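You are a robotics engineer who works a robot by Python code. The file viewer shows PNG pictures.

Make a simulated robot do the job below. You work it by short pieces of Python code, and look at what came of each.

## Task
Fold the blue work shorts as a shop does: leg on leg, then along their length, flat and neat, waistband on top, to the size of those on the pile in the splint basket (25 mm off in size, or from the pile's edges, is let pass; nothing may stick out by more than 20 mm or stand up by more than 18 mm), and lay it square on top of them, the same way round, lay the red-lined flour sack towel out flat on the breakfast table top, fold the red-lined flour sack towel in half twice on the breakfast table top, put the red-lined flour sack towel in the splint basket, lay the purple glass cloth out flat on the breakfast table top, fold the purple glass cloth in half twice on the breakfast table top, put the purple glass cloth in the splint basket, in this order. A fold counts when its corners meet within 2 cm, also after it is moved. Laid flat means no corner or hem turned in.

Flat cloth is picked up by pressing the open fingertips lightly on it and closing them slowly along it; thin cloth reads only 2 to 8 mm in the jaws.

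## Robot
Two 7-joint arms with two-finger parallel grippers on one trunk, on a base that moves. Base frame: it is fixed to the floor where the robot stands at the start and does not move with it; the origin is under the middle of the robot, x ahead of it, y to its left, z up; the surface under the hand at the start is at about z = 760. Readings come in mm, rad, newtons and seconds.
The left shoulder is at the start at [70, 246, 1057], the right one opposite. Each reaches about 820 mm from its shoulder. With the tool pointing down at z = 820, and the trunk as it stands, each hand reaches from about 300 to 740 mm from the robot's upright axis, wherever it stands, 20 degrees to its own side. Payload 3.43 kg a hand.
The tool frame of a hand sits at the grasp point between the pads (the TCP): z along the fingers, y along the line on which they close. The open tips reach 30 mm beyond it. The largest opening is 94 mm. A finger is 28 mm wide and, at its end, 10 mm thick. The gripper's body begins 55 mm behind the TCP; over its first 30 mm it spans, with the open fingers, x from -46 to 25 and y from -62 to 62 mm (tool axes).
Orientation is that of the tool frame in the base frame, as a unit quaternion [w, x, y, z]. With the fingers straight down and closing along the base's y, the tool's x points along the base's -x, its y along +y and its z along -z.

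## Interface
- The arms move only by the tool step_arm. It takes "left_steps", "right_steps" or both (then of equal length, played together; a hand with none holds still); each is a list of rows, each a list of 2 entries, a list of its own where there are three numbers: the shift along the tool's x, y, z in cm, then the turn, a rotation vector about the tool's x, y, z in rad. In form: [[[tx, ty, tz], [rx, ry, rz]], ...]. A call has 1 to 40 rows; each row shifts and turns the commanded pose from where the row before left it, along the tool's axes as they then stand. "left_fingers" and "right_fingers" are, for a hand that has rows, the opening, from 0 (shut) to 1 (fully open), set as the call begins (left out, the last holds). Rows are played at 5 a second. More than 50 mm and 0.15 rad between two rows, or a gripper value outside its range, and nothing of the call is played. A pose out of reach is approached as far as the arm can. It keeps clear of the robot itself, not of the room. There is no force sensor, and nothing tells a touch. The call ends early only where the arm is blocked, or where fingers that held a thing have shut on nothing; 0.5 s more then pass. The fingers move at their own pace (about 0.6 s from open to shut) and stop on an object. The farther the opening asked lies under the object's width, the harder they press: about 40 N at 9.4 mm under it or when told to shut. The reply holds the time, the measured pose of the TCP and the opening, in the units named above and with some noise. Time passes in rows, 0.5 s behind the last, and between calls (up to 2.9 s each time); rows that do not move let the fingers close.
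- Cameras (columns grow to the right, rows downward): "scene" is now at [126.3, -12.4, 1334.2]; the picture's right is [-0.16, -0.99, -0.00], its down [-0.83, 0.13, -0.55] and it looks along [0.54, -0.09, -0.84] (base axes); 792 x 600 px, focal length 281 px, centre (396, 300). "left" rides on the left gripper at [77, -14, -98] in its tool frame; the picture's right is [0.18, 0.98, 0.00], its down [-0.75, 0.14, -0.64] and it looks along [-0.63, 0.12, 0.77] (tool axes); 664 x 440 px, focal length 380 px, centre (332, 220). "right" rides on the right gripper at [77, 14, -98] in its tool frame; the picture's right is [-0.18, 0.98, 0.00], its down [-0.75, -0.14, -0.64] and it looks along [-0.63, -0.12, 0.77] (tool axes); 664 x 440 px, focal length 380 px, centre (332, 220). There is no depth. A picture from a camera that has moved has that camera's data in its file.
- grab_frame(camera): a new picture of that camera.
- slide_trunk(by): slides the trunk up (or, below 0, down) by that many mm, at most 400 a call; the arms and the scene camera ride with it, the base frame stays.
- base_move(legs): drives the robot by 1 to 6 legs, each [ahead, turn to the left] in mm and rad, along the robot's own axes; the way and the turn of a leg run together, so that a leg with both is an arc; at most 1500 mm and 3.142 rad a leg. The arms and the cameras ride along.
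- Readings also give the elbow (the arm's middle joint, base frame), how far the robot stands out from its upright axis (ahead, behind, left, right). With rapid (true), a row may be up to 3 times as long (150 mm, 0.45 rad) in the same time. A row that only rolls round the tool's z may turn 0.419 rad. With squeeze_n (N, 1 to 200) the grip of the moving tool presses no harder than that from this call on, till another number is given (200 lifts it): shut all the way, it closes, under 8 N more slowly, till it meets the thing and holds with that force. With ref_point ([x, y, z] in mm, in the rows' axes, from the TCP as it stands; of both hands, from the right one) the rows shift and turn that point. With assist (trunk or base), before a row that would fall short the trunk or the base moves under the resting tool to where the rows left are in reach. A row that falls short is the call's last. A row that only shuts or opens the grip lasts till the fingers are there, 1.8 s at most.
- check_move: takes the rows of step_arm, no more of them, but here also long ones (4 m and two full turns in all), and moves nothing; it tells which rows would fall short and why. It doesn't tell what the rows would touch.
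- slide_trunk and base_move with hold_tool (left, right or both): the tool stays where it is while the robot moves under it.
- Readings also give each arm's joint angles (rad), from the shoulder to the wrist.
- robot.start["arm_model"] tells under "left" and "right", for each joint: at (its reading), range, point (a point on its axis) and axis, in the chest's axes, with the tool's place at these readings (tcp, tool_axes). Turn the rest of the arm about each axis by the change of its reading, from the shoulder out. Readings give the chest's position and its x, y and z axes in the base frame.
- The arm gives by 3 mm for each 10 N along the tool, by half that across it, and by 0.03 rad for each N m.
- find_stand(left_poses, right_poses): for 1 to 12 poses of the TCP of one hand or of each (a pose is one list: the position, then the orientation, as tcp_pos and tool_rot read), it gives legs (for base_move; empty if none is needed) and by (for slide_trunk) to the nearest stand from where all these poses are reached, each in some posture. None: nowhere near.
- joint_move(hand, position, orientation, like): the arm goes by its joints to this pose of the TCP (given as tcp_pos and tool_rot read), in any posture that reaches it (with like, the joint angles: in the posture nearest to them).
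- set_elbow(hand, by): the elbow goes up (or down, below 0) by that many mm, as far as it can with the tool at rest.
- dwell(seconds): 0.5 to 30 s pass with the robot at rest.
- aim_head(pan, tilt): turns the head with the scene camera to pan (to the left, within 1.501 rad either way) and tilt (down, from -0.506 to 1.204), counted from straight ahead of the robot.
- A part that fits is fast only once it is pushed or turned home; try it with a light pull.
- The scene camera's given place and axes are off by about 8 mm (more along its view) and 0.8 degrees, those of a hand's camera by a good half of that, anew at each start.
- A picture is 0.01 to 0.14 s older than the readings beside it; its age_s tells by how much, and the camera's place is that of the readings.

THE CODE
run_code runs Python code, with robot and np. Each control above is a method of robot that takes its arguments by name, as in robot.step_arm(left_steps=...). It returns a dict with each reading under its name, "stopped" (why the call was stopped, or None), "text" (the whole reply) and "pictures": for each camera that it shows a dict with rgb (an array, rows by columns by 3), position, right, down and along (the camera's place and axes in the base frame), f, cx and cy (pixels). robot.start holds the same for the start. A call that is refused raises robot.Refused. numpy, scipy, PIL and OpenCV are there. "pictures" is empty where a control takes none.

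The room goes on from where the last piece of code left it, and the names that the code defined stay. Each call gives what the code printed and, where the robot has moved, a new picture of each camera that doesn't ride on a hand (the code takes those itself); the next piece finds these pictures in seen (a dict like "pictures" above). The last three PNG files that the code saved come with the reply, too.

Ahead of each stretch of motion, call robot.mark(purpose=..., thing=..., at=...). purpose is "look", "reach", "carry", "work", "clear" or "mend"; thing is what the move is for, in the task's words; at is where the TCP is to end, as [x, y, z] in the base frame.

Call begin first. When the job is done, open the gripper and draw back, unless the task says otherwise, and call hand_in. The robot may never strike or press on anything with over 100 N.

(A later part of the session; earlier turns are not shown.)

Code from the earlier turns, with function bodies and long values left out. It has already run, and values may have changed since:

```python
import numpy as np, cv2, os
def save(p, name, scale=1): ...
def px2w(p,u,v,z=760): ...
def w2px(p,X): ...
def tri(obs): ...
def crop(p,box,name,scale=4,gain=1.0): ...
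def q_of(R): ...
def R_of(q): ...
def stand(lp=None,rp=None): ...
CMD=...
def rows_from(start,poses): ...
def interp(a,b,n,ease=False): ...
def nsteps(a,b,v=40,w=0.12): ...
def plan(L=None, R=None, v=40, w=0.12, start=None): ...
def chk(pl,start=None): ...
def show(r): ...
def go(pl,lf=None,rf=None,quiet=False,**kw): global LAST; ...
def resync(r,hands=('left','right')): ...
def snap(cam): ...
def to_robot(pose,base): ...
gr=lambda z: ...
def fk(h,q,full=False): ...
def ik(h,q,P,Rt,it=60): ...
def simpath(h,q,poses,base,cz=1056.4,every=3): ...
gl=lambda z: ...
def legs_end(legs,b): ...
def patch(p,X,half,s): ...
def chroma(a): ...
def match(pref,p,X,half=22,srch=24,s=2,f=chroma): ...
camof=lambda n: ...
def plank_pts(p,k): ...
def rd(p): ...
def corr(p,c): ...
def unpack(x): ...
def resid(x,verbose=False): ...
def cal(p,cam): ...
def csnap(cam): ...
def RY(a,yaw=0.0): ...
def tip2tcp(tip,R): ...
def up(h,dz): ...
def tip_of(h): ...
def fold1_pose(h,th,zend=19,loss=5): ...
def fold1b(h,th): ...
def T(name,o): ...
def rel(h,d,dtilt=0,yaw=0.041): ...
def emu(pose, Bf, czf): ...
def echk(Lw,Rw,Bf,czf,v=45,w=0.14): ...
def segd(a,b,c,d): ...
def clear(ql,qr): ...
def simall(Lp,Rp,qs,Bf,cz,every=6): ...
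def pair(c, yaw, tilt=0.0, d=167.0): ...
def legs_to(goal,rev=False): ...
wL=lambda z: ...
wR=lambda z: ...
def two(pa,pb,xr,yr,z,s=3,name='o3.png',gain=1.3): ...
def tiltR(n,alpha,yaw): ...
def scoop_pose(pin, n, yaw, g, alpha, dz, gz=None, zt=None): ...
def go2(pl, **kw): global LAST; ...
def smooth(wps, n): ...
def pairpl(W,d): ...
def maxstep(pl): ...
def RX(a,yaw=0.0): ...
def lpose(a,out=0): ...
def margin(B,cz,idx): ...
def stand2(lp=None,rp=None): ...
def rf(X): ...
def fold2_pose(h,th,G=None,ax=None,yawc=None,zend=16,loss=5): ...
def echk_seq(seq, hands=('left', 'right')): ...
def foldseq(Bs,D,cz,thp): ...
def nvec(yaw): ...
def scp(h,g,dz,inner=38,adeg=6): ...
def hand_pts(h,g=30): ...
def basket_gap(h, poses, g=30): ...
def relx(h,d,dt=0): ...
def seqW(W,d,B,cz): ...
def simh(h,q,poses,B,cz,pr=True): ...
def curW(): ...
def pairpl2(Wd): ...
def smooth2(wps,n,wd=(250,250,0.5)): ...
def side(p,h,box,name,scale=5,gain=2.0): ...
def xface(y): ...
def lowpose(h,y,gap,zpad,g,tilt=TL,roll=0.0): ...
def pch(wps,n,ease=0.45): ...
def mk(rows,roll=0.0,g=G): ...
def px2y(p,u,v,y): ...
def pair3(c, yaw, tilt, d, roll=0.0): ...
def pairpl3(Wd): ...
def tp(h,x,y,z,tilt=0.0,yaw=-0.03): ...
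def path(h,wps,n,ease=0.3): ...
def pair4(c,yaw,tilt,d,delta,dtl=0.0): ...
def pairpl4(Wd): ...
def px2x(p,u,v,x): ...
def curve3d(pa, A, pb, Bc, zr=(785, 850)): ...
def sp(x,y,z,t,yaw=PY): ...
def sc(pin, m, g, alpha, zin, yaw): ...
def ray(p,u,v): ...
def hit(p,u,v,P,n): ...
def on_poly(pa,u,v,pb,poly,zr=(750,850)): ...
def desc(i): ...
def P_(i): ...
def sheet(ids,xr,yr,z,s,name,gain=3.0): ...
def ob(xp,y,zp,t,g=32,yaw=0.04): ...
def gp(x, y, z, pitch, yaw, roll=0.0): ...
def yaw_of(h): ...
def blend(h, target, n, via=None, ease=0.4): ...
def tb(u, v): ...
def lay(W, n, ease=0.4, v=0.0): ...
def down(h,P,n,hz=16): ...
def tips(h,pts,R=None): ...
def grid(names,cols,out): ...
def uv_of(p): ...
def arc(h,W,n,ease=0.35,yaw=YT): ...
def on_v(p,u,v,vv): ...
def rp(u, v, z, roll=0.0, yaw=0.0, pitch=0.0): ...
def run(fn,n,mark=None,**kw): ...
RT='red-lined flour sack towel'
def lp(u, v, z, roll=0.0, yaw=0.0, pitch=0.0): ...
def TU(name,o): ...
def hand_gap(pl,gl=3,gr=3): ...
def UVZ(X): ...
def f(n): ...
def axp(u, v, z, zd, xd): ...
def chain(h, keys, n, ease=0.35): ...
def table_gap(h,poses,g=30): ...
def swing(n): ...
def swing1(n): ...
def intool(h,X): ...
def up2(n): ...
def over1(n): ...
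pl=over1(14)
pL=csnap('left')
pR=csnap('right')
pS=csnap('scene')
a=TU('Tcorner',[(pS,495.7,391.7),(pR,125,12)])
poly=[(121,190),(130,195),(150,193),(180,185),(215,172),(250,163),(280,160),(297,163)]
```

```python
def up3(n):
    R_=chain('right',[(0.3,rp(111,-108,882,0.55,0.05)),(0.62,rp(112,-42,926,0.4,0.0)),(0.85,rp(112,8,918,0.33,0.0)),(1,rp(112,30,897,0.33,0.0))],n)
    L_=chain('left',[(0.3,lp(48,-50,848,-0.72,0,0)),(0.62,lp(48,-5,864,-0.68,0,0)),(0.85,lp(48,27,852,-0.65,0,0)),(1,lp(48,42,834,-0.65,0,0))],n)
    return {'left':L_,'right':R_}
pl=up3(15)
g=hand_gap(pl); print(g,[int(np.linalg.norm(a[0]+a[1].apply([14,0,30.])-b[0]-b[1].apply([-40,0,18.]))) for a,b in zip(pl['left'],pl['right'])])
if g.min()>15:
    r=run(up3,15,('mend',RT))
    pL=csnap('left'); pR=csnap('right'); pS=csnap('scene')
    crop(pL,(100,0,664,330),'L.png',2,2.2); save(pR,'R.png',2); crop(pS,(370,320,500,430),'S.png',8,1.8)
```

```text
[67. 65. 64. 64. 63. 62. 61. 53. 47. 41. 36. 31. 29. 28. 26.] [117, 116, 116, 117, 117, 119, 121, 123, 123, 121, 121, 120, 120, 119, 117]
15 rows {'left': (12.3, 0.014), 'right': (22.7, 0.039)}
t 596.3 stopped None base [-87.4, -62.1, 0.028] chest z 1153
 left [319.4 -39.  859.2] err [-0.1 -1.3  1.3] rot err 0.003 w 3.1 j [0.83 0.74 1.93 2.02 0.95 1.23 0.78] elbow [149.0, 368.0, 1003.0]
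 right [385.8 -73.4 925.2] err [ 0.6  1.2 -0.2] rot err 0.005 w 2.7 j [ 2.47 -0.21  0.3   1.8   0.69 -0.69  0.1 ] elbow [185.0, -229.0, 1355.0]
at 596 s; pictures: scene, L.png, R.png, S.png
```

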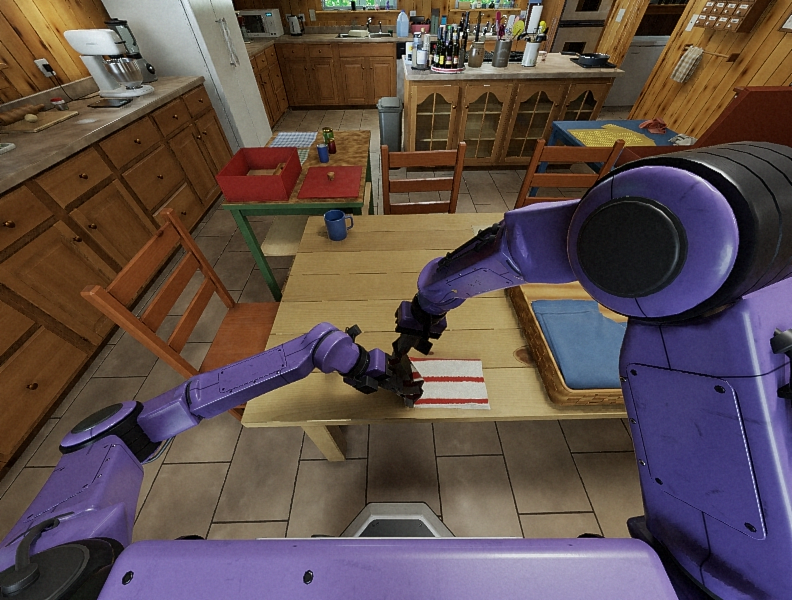

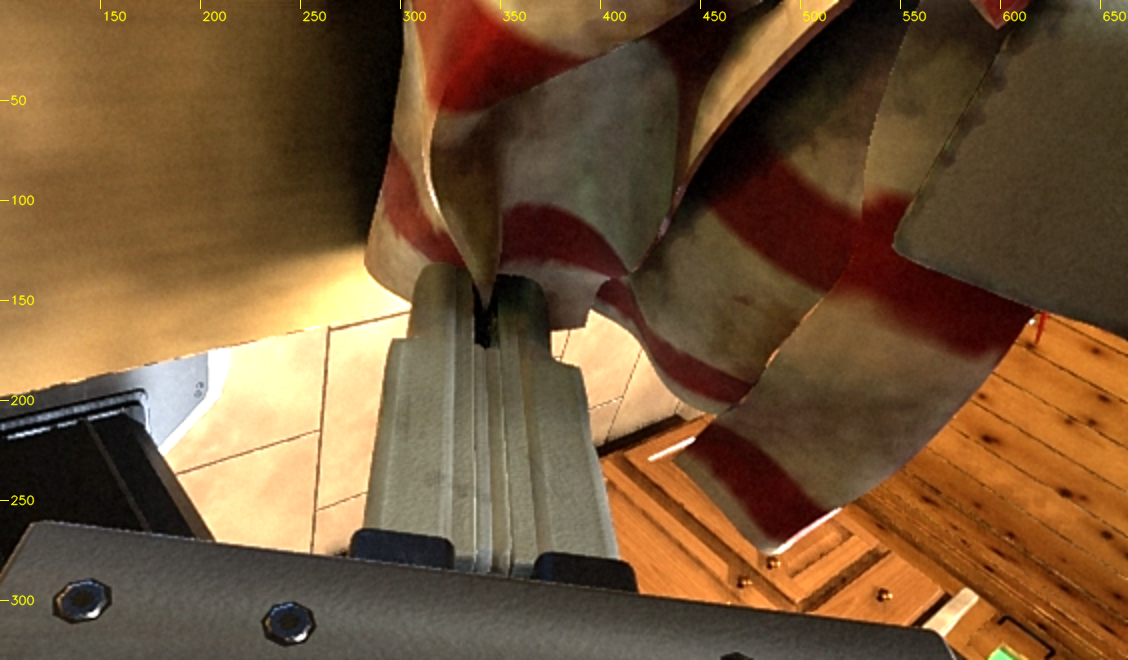

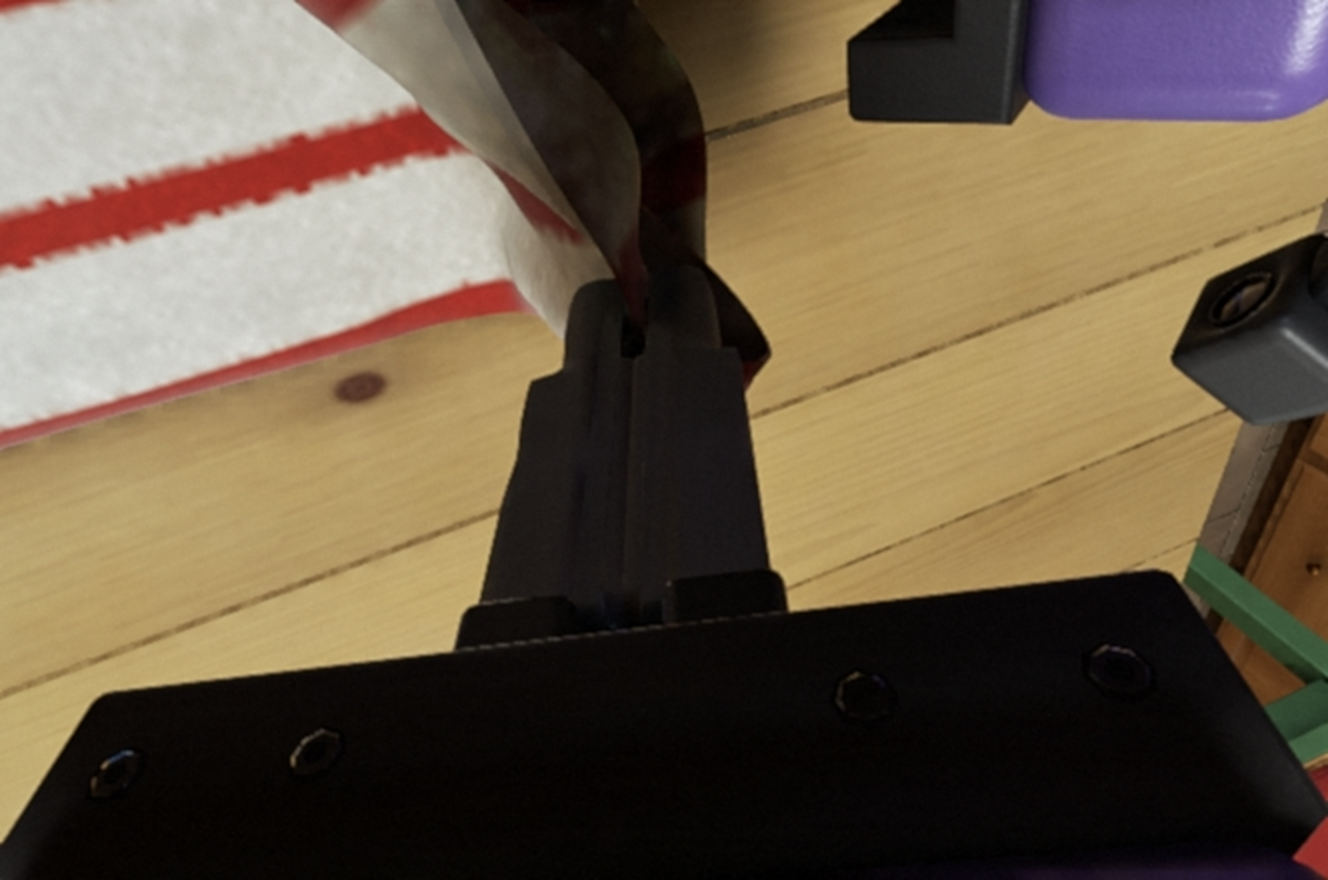

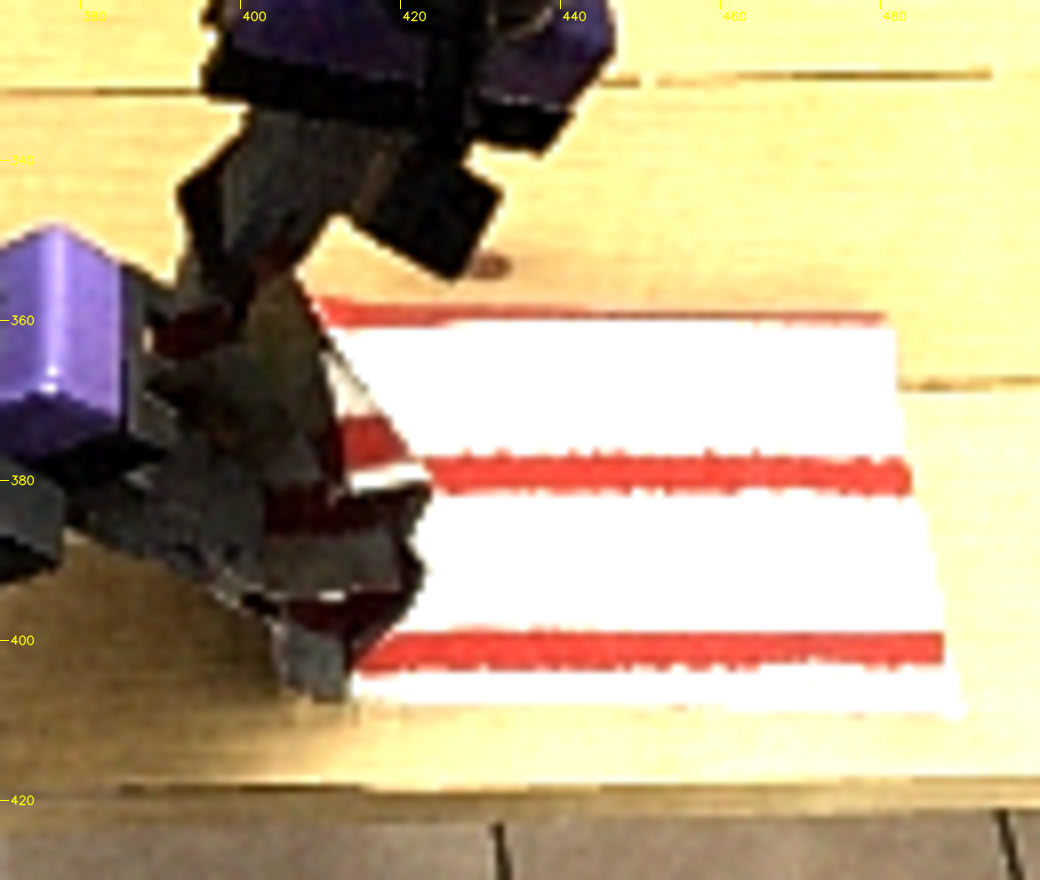

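```python
def over2(n):
    R_=chain('right',[(0.32,rp(112,-22,891,0.45,0.0)),(0.66,rp(112,-80,864,0.56,0.03)),(1,rp(111,-134,821,0.65,0.05))],n)
    L_=chain('left',[(0.32,lp(48,12,826,-0.66,0,0)),(0.66,lp(48,-26,816,-0.68,0,0)),(1,lp(48,-65,804,-0.72,0,0))],n)
    return {'left':L_,'right':R_}
pl=over2(14)
g=hand_gap(pl); print(g,[int(np.linalg.norm(a[0]+a[1].apply([14,0,30.])-b[0]-b[1].apply([-40,0,18.]))) for a,b in zip(pl['left'],pl['right'])],table_gap('left',pl['left'],3))
if g.min()>15:
    r=run(over2,14,('work',RT))
    pL=csnap('left'); pR=csnap('right'); pS=csnap('scene')
    save(pL,'L.png',2); save(pR,'R.png',2); crop(pS,(390,330,510,420),'S.png',10,1.2)
```

```text
[29. 33. 35. 39. 43. 49. 56. 63. 64. 65. 67. 67. 67. 67.] [118, 120, 121, 122, 124, 124, 124, 123, 122, 121, 121, 120, 119, 119] 37.7
14 rows {'left': (10.1, 0.009), 'right': (17.6, 0.029)}
t 599.8 stopped None base [-87.4, -62.1, 0.028] chest z 1152
 left [ 324.4 -144.   827.6] err [ 0.1 -1.   1. ] rot err 0.006 w 3.1 j [0.79 0.41 1.87 1.78 0.83 1.13 0.87] elbow [176.0, 286.0, 964.0]
 right [ 391.6 -247.5  844.2] err [-0.5 -0.6 -0.7] rot err 0.002 w 2.7 j [ 2.17  0.48  0.14  1.78  0.59 -0.72 -0.53] elbow [222.0, -427.0, 1275.0]
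at 600 s; pictures: scene, L.png, R.png, S.png
```

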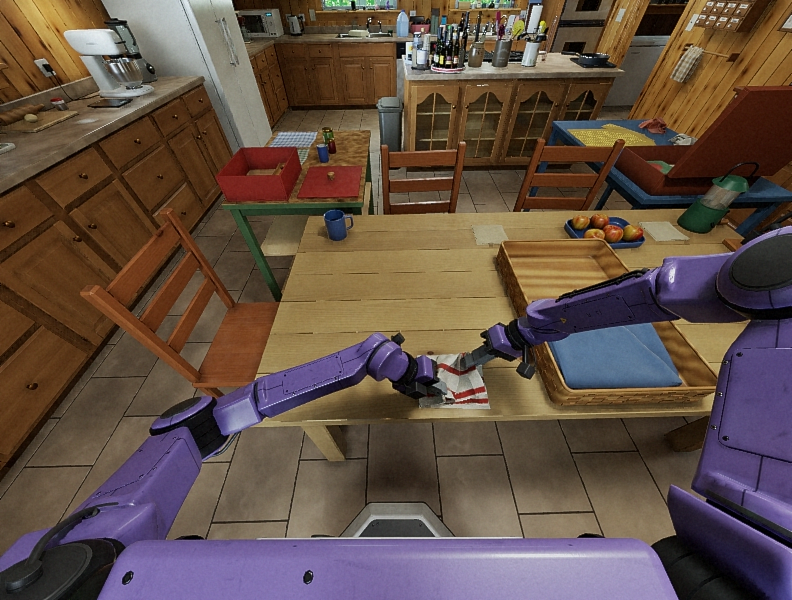

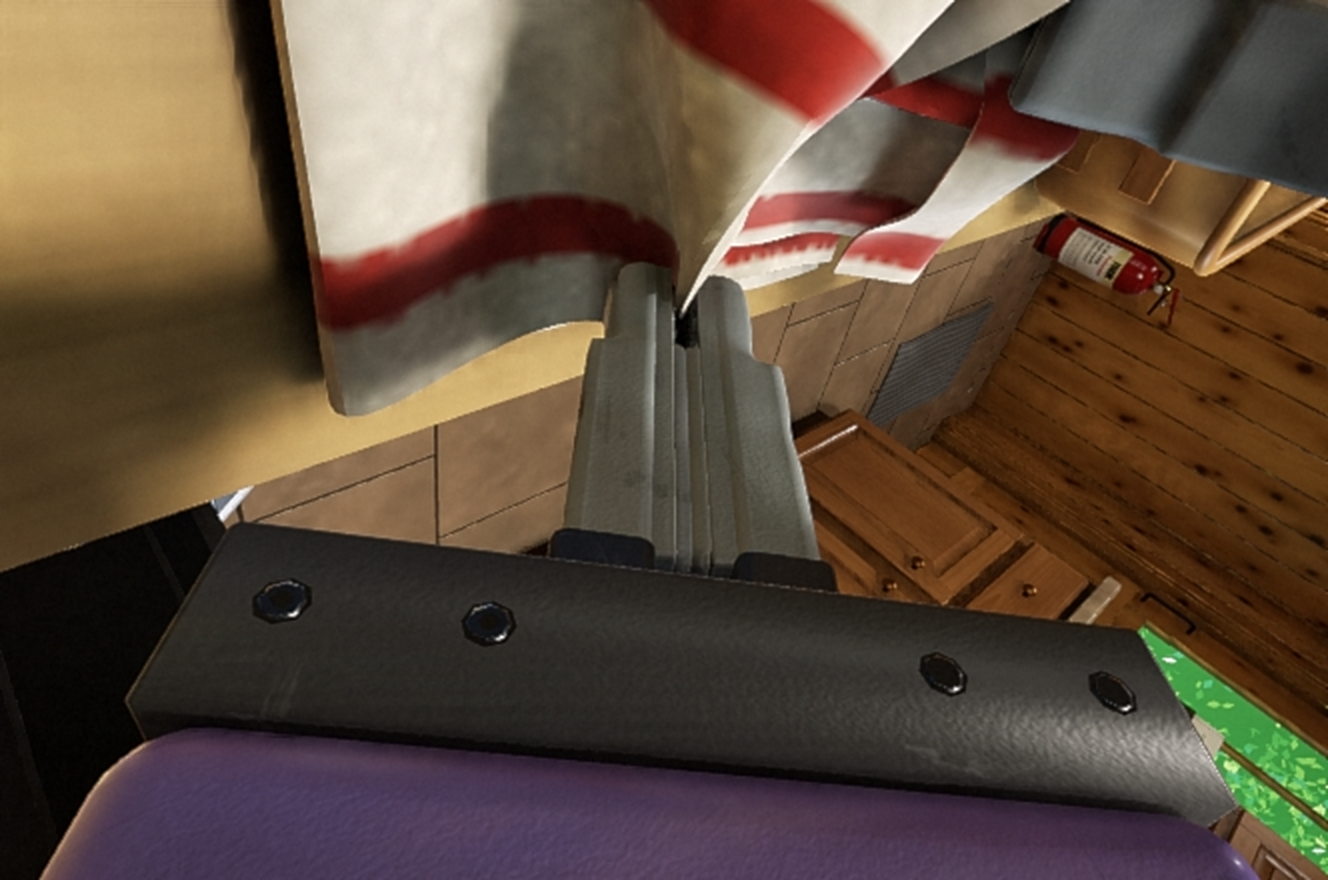

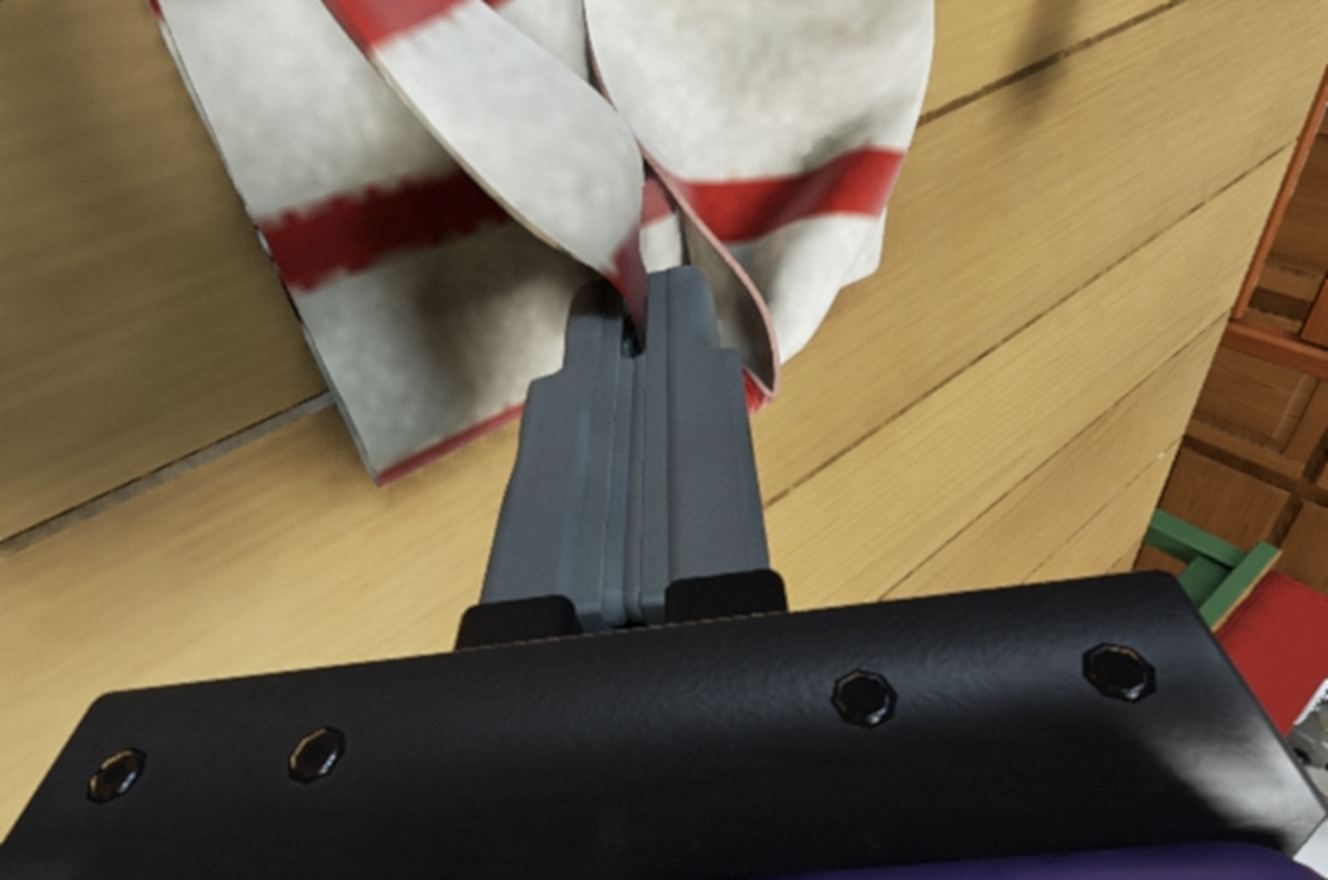

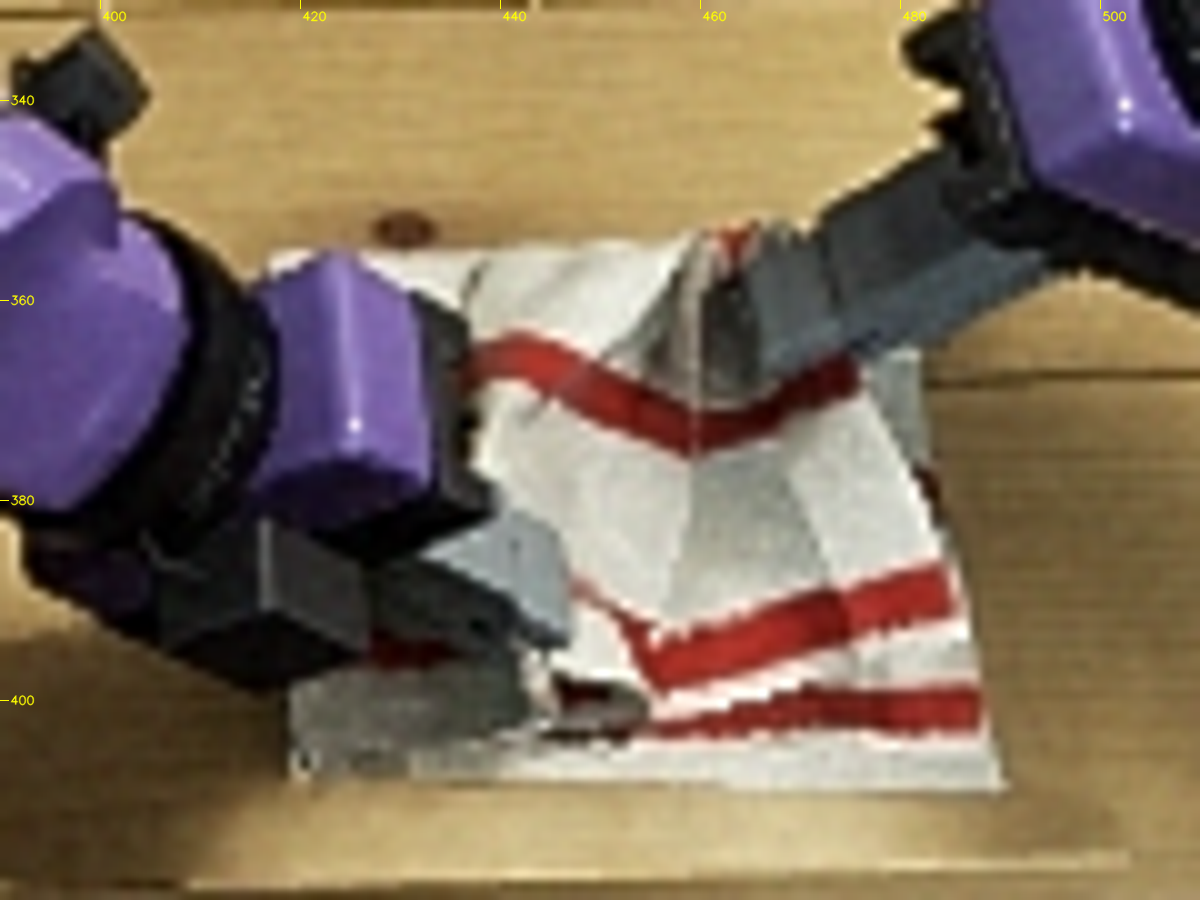

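```python
a=TU('Tcorner',[(pS,486.3,393.7),(pL,456,141)]); print(intool('right',a))
TU('T crease near',[(pS,475.5,395.5),(pL,418,136)])
for px in [(165,200),(158,140),(135,0)]:
    print(px,np.round(uv_of(px2w(pL,*px,766))),np.round(uv_of(px2w(pL,*px,775))))
TU('roll near',[(pS,419.3,405.5),(pL,165.5,200)])
for z in (765,775): print('far roll',np.round(uv_of(px2w(pS,417,356.5,z))),'B corner',np.round(uv_of(px2w(pS,455,401.5,z))))
crop(pS,(412,375,495,415),'S.png',15,1.3); crop(pL,(330,30,560,180),'Lc.png',5,0.9)
```

```text
Tcorner [  37.6 -166.4  803.9] [0.9 0.9]
[ 75.1 -32.5  -6. ]
T crease near [  39.1 -143.6  791.7] [0.5 0.5]
(165, 200) [ 24. -11.] [31. -7.]
(158, 140) [ 52. -11.] [57. -7.]
(135, 0) [98. -9.] [100.  -6.]
roll near [ 26.6  -8.8 769.7] [0.6 0.6]
far roll [165. -12.] B corner [ 36. -98.]
far roll [159. -11.] B corner [ 32. -96.]
at 600 s; pictures: S.png, Lc.png
```

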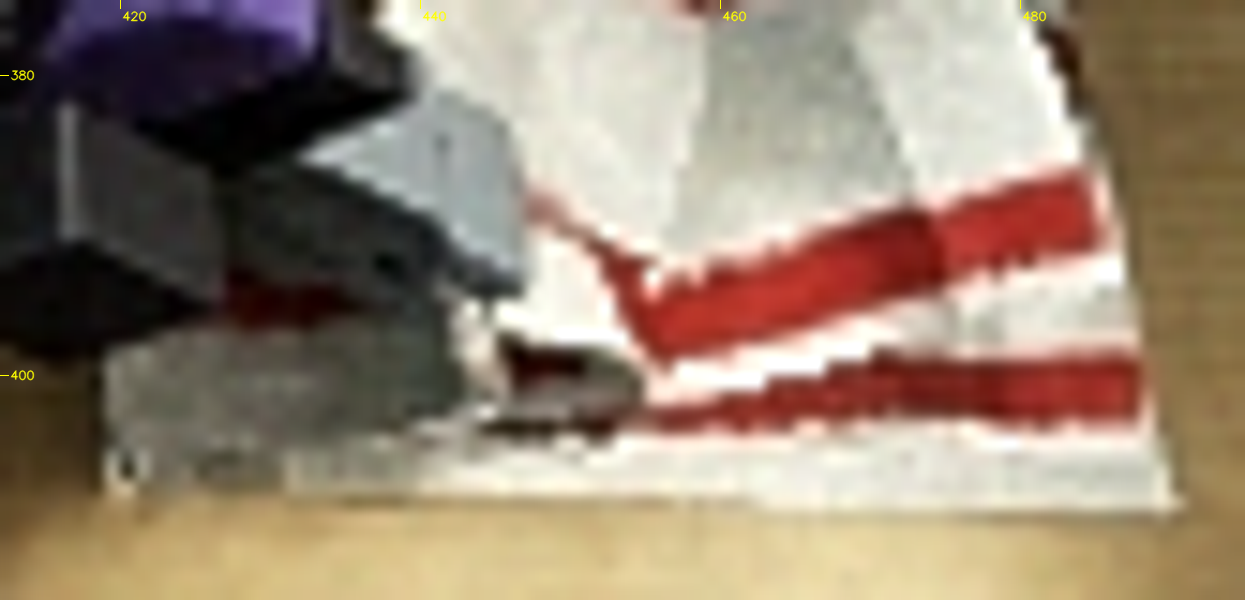

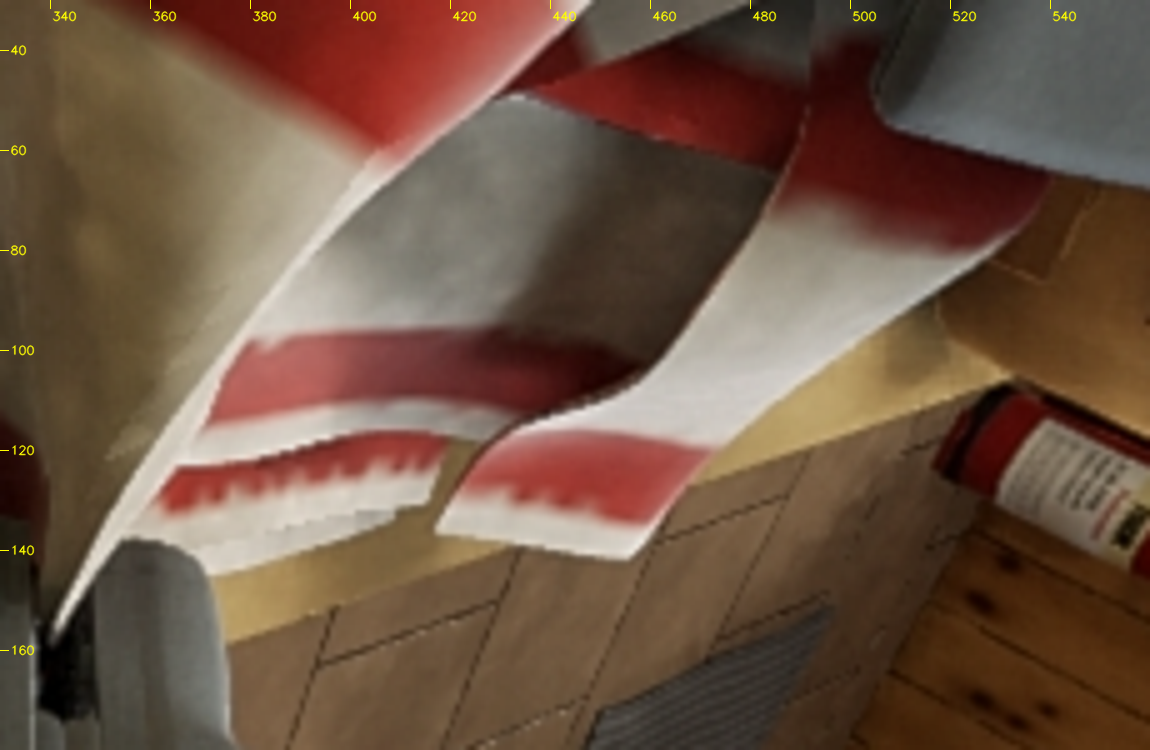

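```python
def redo(n):
    R_=chain('right',[(0.14,rp(112,-98,882,0.55,0.03)),(0.29,rp(112,-38,921,0.42,0)),(0.40,rp(112,10,914,0.35,0)),(0.48,rp(112,28,896,0.35,0)),
                      (0.62,rp(112,-18,884,0.45,0)),(0.8,rp(112,-72,852,0.56,0)),(1,rp(112,-124,808,0.66,0.0))],n,0.2)
    L_=chain('left',[(0.14,lp(48,-40,842,-0.7,0,0)),(0.29,lp(48,0,860,-0.67,0,0)),(0.40,lp(48,28,850,-0.65,0,0)),(0.48,lp(48,41,833,-0.65,0,0)),
                     (0.62,lp(48,14,823,-0.68,0,0)),(0.8,lp(48,-20,809,-0.75,0,0)),(1,lp(48,-54,792,-0.85,0,0))],n,0.2)
    return {'left':L_,'right':R_}
pl=redo(28)
g=hand_gap(pl); print(g,[int(np.linalg.norm(a[0]+a[1].apply([14,0,30.])-b[0]-b[1].apply([-40,0,18.]))) for a,b in zip(pl['left'],pl['right'])],table_gap('left',pl['left'],3))
if g.min()>15:
    r=run(redo,28,('mend',RT))
    pL=csnap('left'); pR=csnap('right'); pS=csnap('scene')
    save(pL,'L.png',2); save(pR,'R.png',2); crop(pS,(390,330,510,420),'S.png',10,1.2)
```

```text
[67. 67. 67. 65. 64. 63. 58. 51. 45. 39. 32. 30. 28. 29. 33. 38. 44. 50. 56. 60. 61. 62. 64. 66. 66. 67. 67. 68.] [119, 120, 120, 120, 121, 122, 123, 123, 122, 120, 119, 119, 118, 117, 118, 119, 120, 121, 120, 120, 119, 119, 119, 119, 120, 120, 120, 121] 24.9
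28 rows {'left': (12.2, 0.018), 'right': (19.6, 0.033)}
t 606.1 stopped None base [-87.4, -62.1, 0.028] chest z 1153
 left [ 323.3 -130.4  812.9] err [-0.3 -1.2  1.1] rot err 0.004 w 3.1 j [0.68 0.48 1.93 1.78 0.95 0.98 0.74] elbow [150.0, 303.1, 949.0]
 right [ 392.2 -237.5  831. ] err [-0.4 -0.3 -0.7] rot err 0.005 w 2.7 j [ 2.12  0.48  0.18  1.76  0.58 -0.69 -0.49] elbow [229.0, -426.0, 1263.0]
at 606 s; pictures: scene, L.png, R.png, S.png
```

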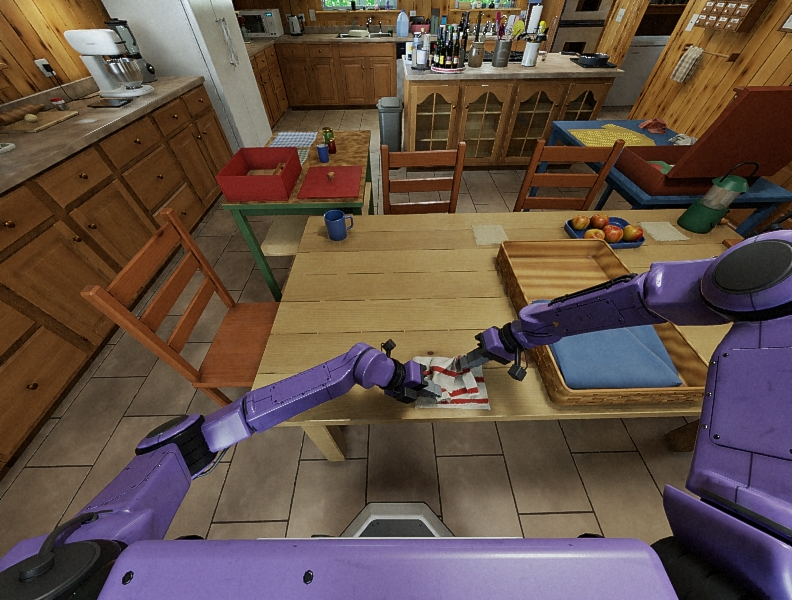

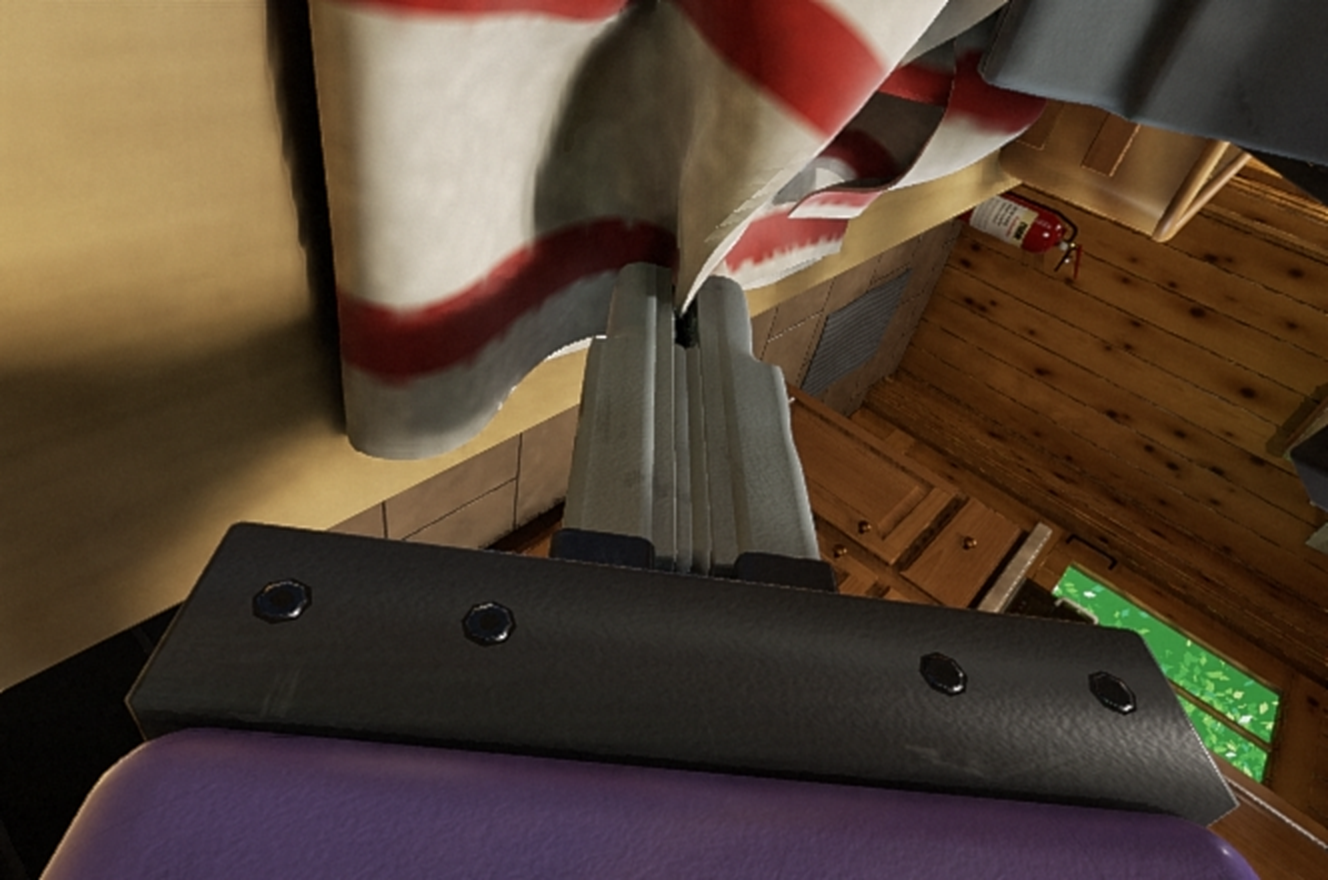

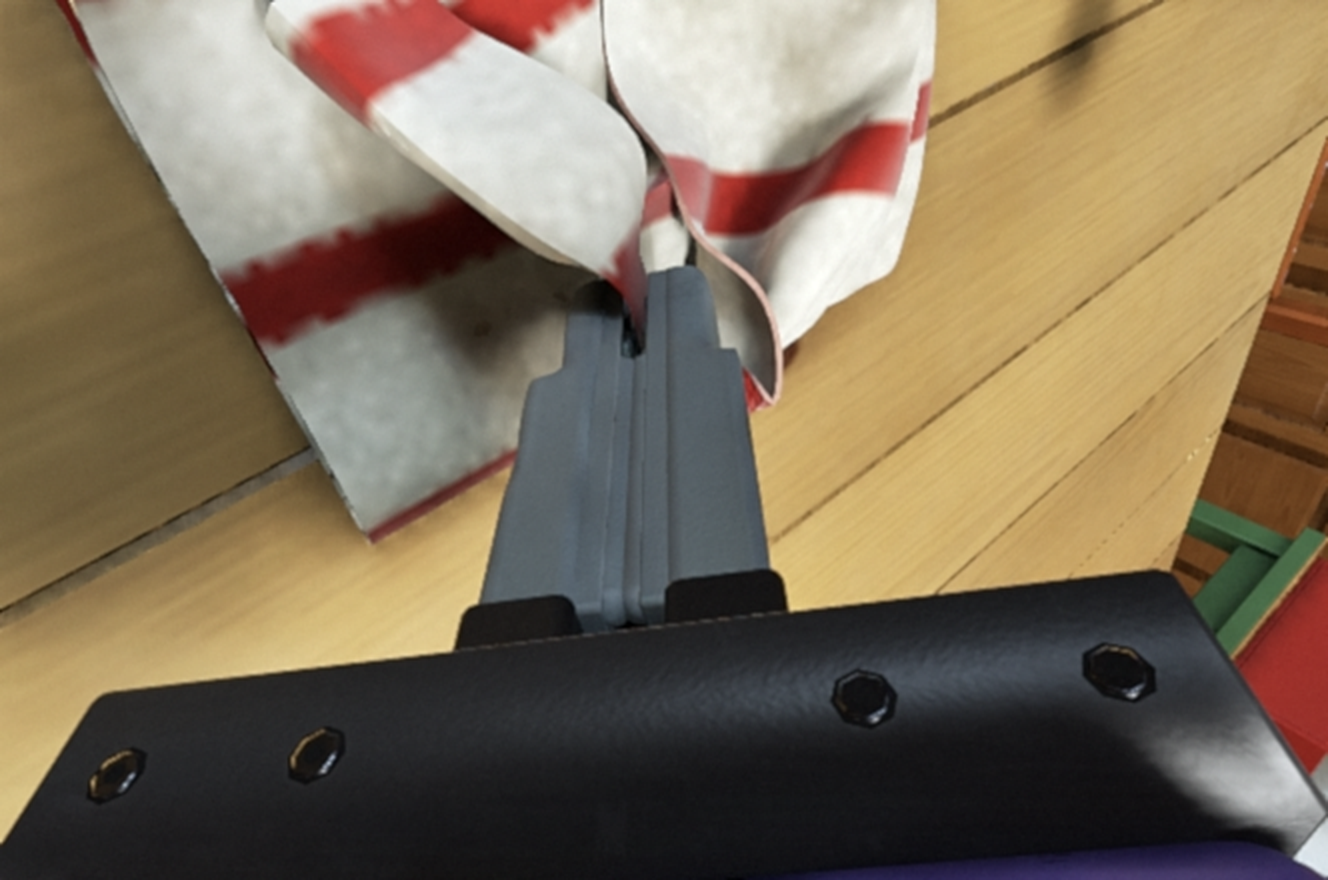

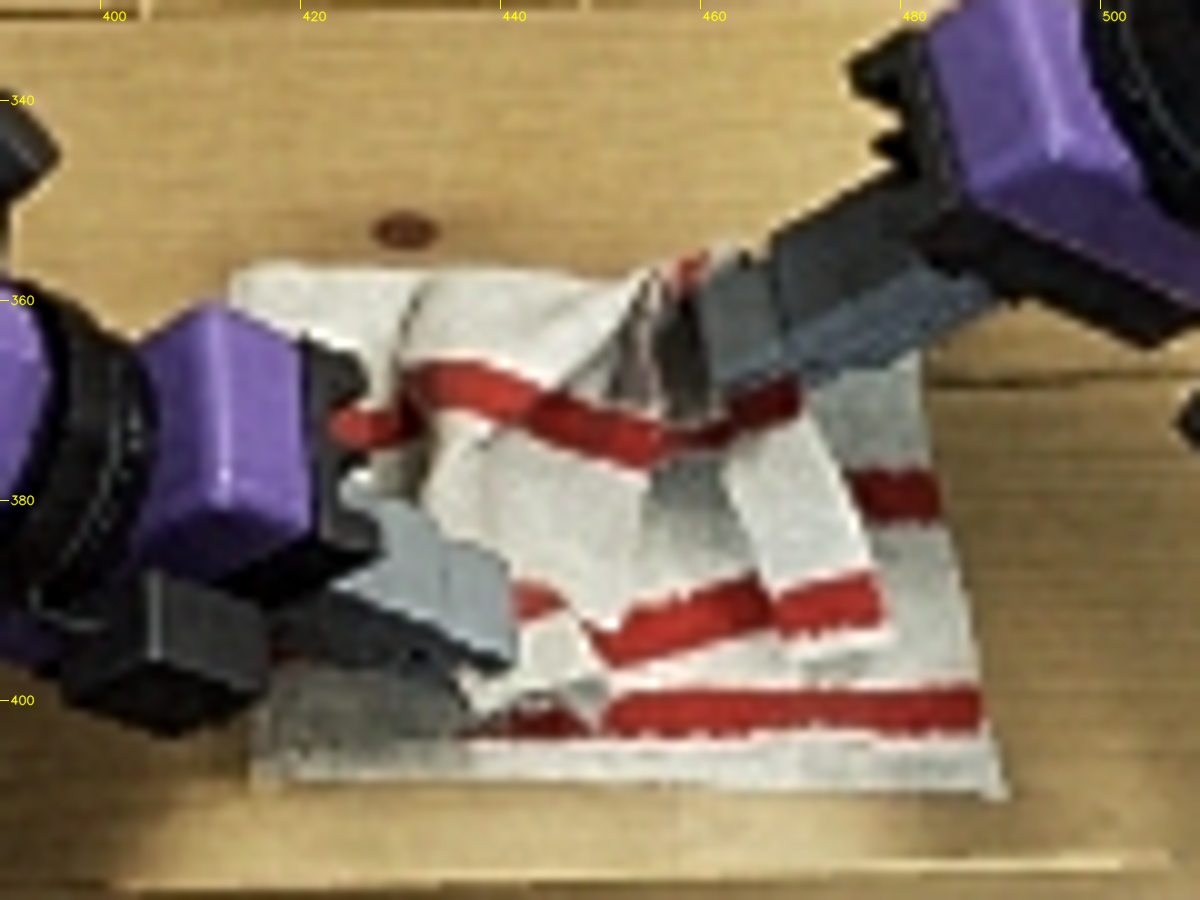

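```python
crop(pS,(425,378,470,412),'S.png',26,1.0)
TU('roll near',[(pS,415.2,405.5),(pL,175,222)])
print('far roll',np.round(uv_of(px2w(pS,413,358,770))))
a=TU('Tcorner',[(pS,479,393.7),(pL,428,108)]); print(intool('right',a))
for px in [(449.7,402.3),(450.5,398.5),(447,397),(438,401),(450,394),(453,386)]:
    print(px,[np.round(uv_of(px2w(pS,*px,z))) for z in (768,778,788)])
for y in (0,):
    for x in (-17,4,16):
        X=tip_of('left')+CMD['left'][1].apply([x,y,52]); print(x,np.round([*uv_of(X),X[2]]),np.round(w2px(pS,X)[0],1))
crop(pL,(330,30,560,180),'Lc.png',5,0.9)
```

```text
roll near [ 28.2   1.8 766.3] [0. 0.]
far roll [158.  -0.]
Tcorner [  47.4 -155.9  780.4] [1.5 1.5]
[ 64.6 -42.1   2.2]
(449.7, 402.3) [array([ 34., -84.]), array([ 30., -82.]), array([ 26., -80.])]
(450.5, 398.5) [array([ 43., -87.]), array([ 39., -85.]), array([ 35., -83.])]
(447, 397) [array([ 47., -79.]), array([ 43., -77.]), array([ 39., -75.])]
(438, 401) [array([ 38., -55.]), array([ 34., -54.]), array([ 30., -52.])]
(450, 394) [array([ 55., -88.]), array([ 51., -86.]), array([ 46., -84.])]
(453, 386) [array([ 76., -98.]), array([ 71., -96.]), array([ 67., -94.])]
-17 [ 31. -93. 758.] [453.  404.9]
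4 [ 52. -93. 758.] [451.8 396.6]
16 [ 64. -93. 758.] [451.1 392.1]
at 606 s; pictures: S.png, Lc.png
```

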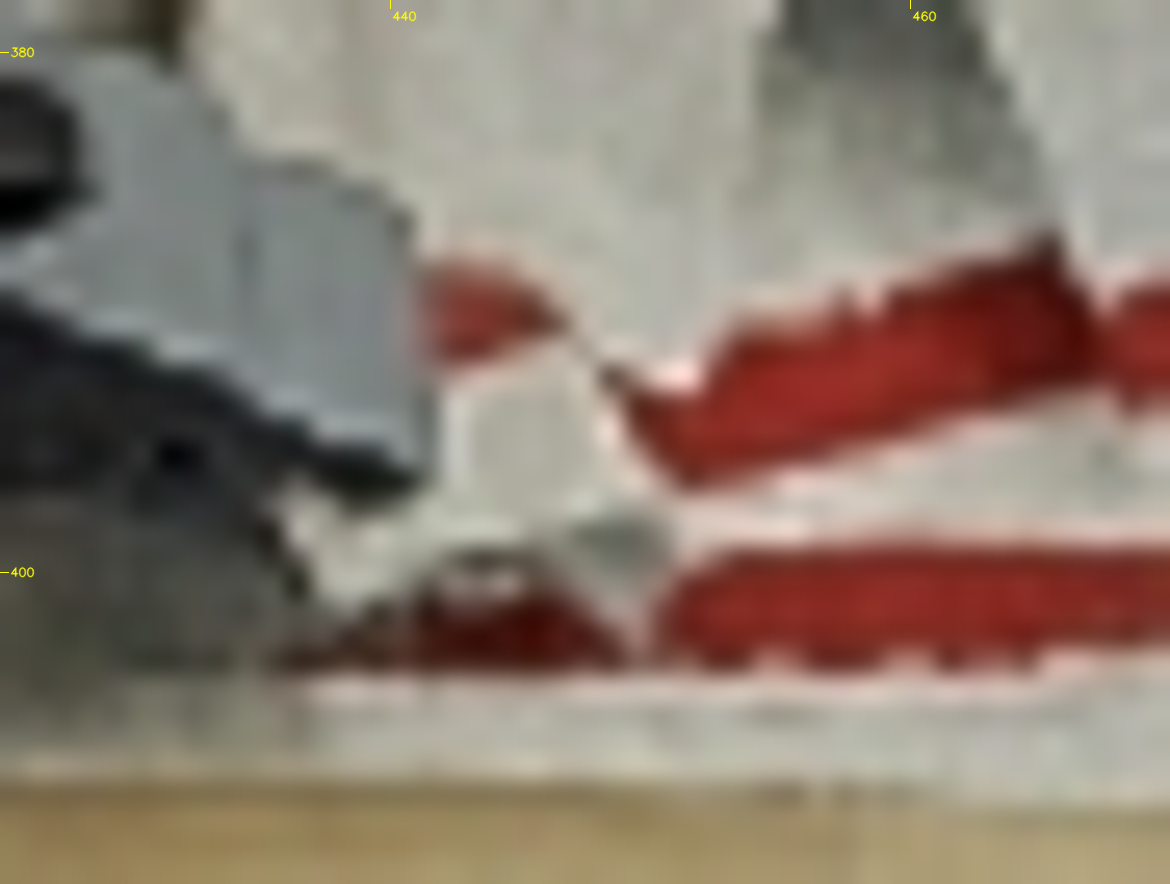

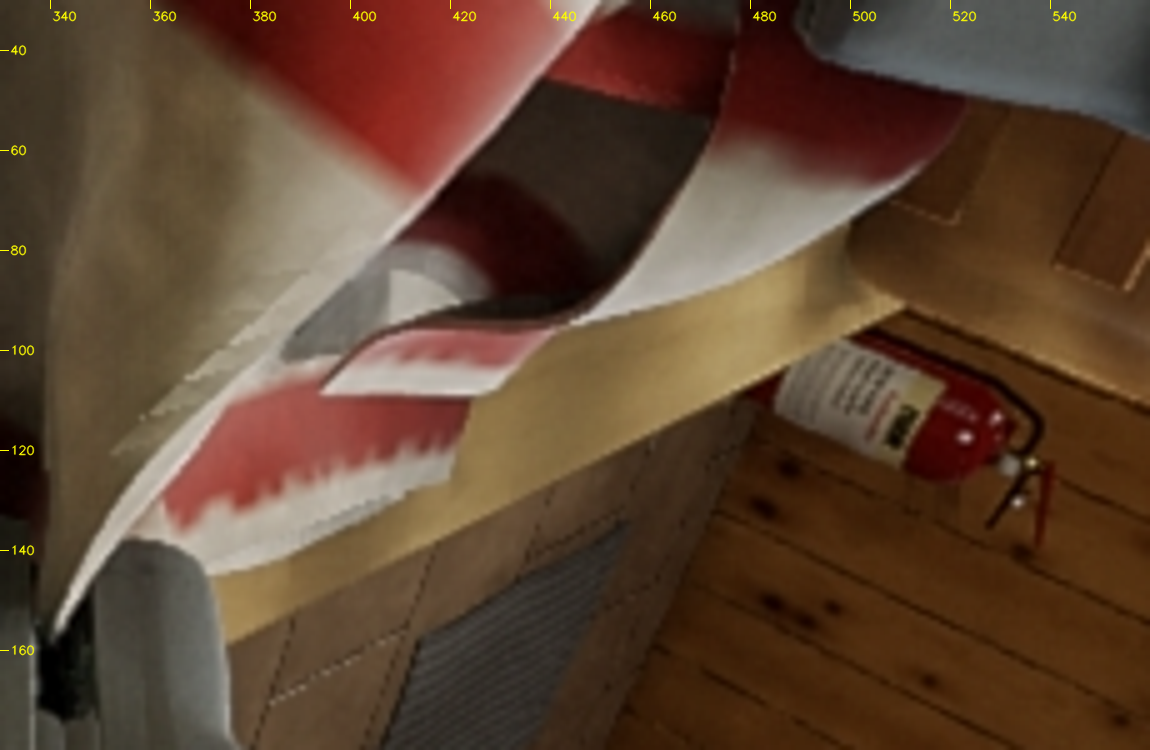

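```python
def fl1(n):
    R_=chain('right',[(0.55,rp(111,-127,808,0.68,0)),(1,rp(110,-137,802,0.72,0.0))],n)
    L_=chain('left',[(0.55,lp(47,-51,801,-1.25,0,0)),(1,lp(46,-60,795,-1.18,0,0))],n)
    return {'left':L_,'right':R_}
pl=fl1(7)
g=hand_gap(pl); tg=table_gap('left',pl['left'],3); print(g,[int(np.linalg.norm(a[0]+a[1].apply([14,0,30.])-b[0]-b[1].apply([-40,0,18.]))) for a,b in zip(pl['left'],pl['right'])],tg)
print(robot.check_move(**{h+'_steps':rows_from(CMD[h],pl[h]) for h in pl})['text'])
```

```text
[70. 71. 73. 75. 76. 76. 76.] [121, 122, 123, 124, 124, 124, 124] 9.5
every row is in reach
at 606 s; pictures: scene
```

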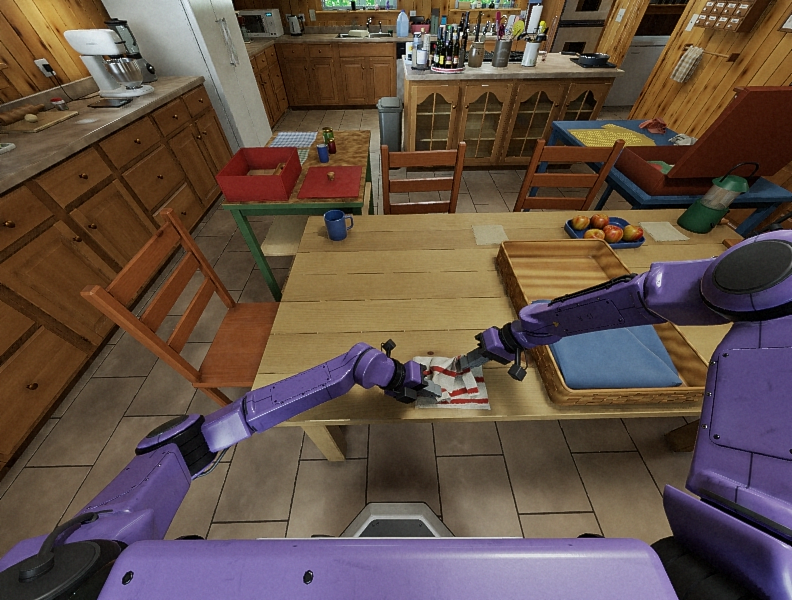

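```python
r=run(fl1,7,('work',RT))
pL=csnap('left'); pR=csnap('right'); pS=csnap('scene')
save(pL,'L.png',2); save(pR,'R.png',2); crop(pS,(400,345,500,415),'S.png',12,1.1)
```

```text
7 rows {'left': (4.1, 0.119), 'right': (4.7, 0.014)}
t 608.0 stopped None base [-87.4, -62.1, 0.028] chest z 1152
 left [ 322.1 -131.9  807.1] err [ 0.4 -1.8  0.7] rot err 0.004 w 3.1 j [0.46 0.48 2.09 1.7  1.39 0.78 0.28] elbow [104.0, 303.0, 917.0]
 right [ 391.2 -251.6  824.1] err [-0.1  0.  -0.5] rot err 0.003 w 2.7 j [ 2.08  0.55  0.18  1.72  0.61 -0.76 -0.55] elbow [226.0, -442.0, 1249.0]
at 608 s; pictures: scene, L.png, R.png, S.png
```

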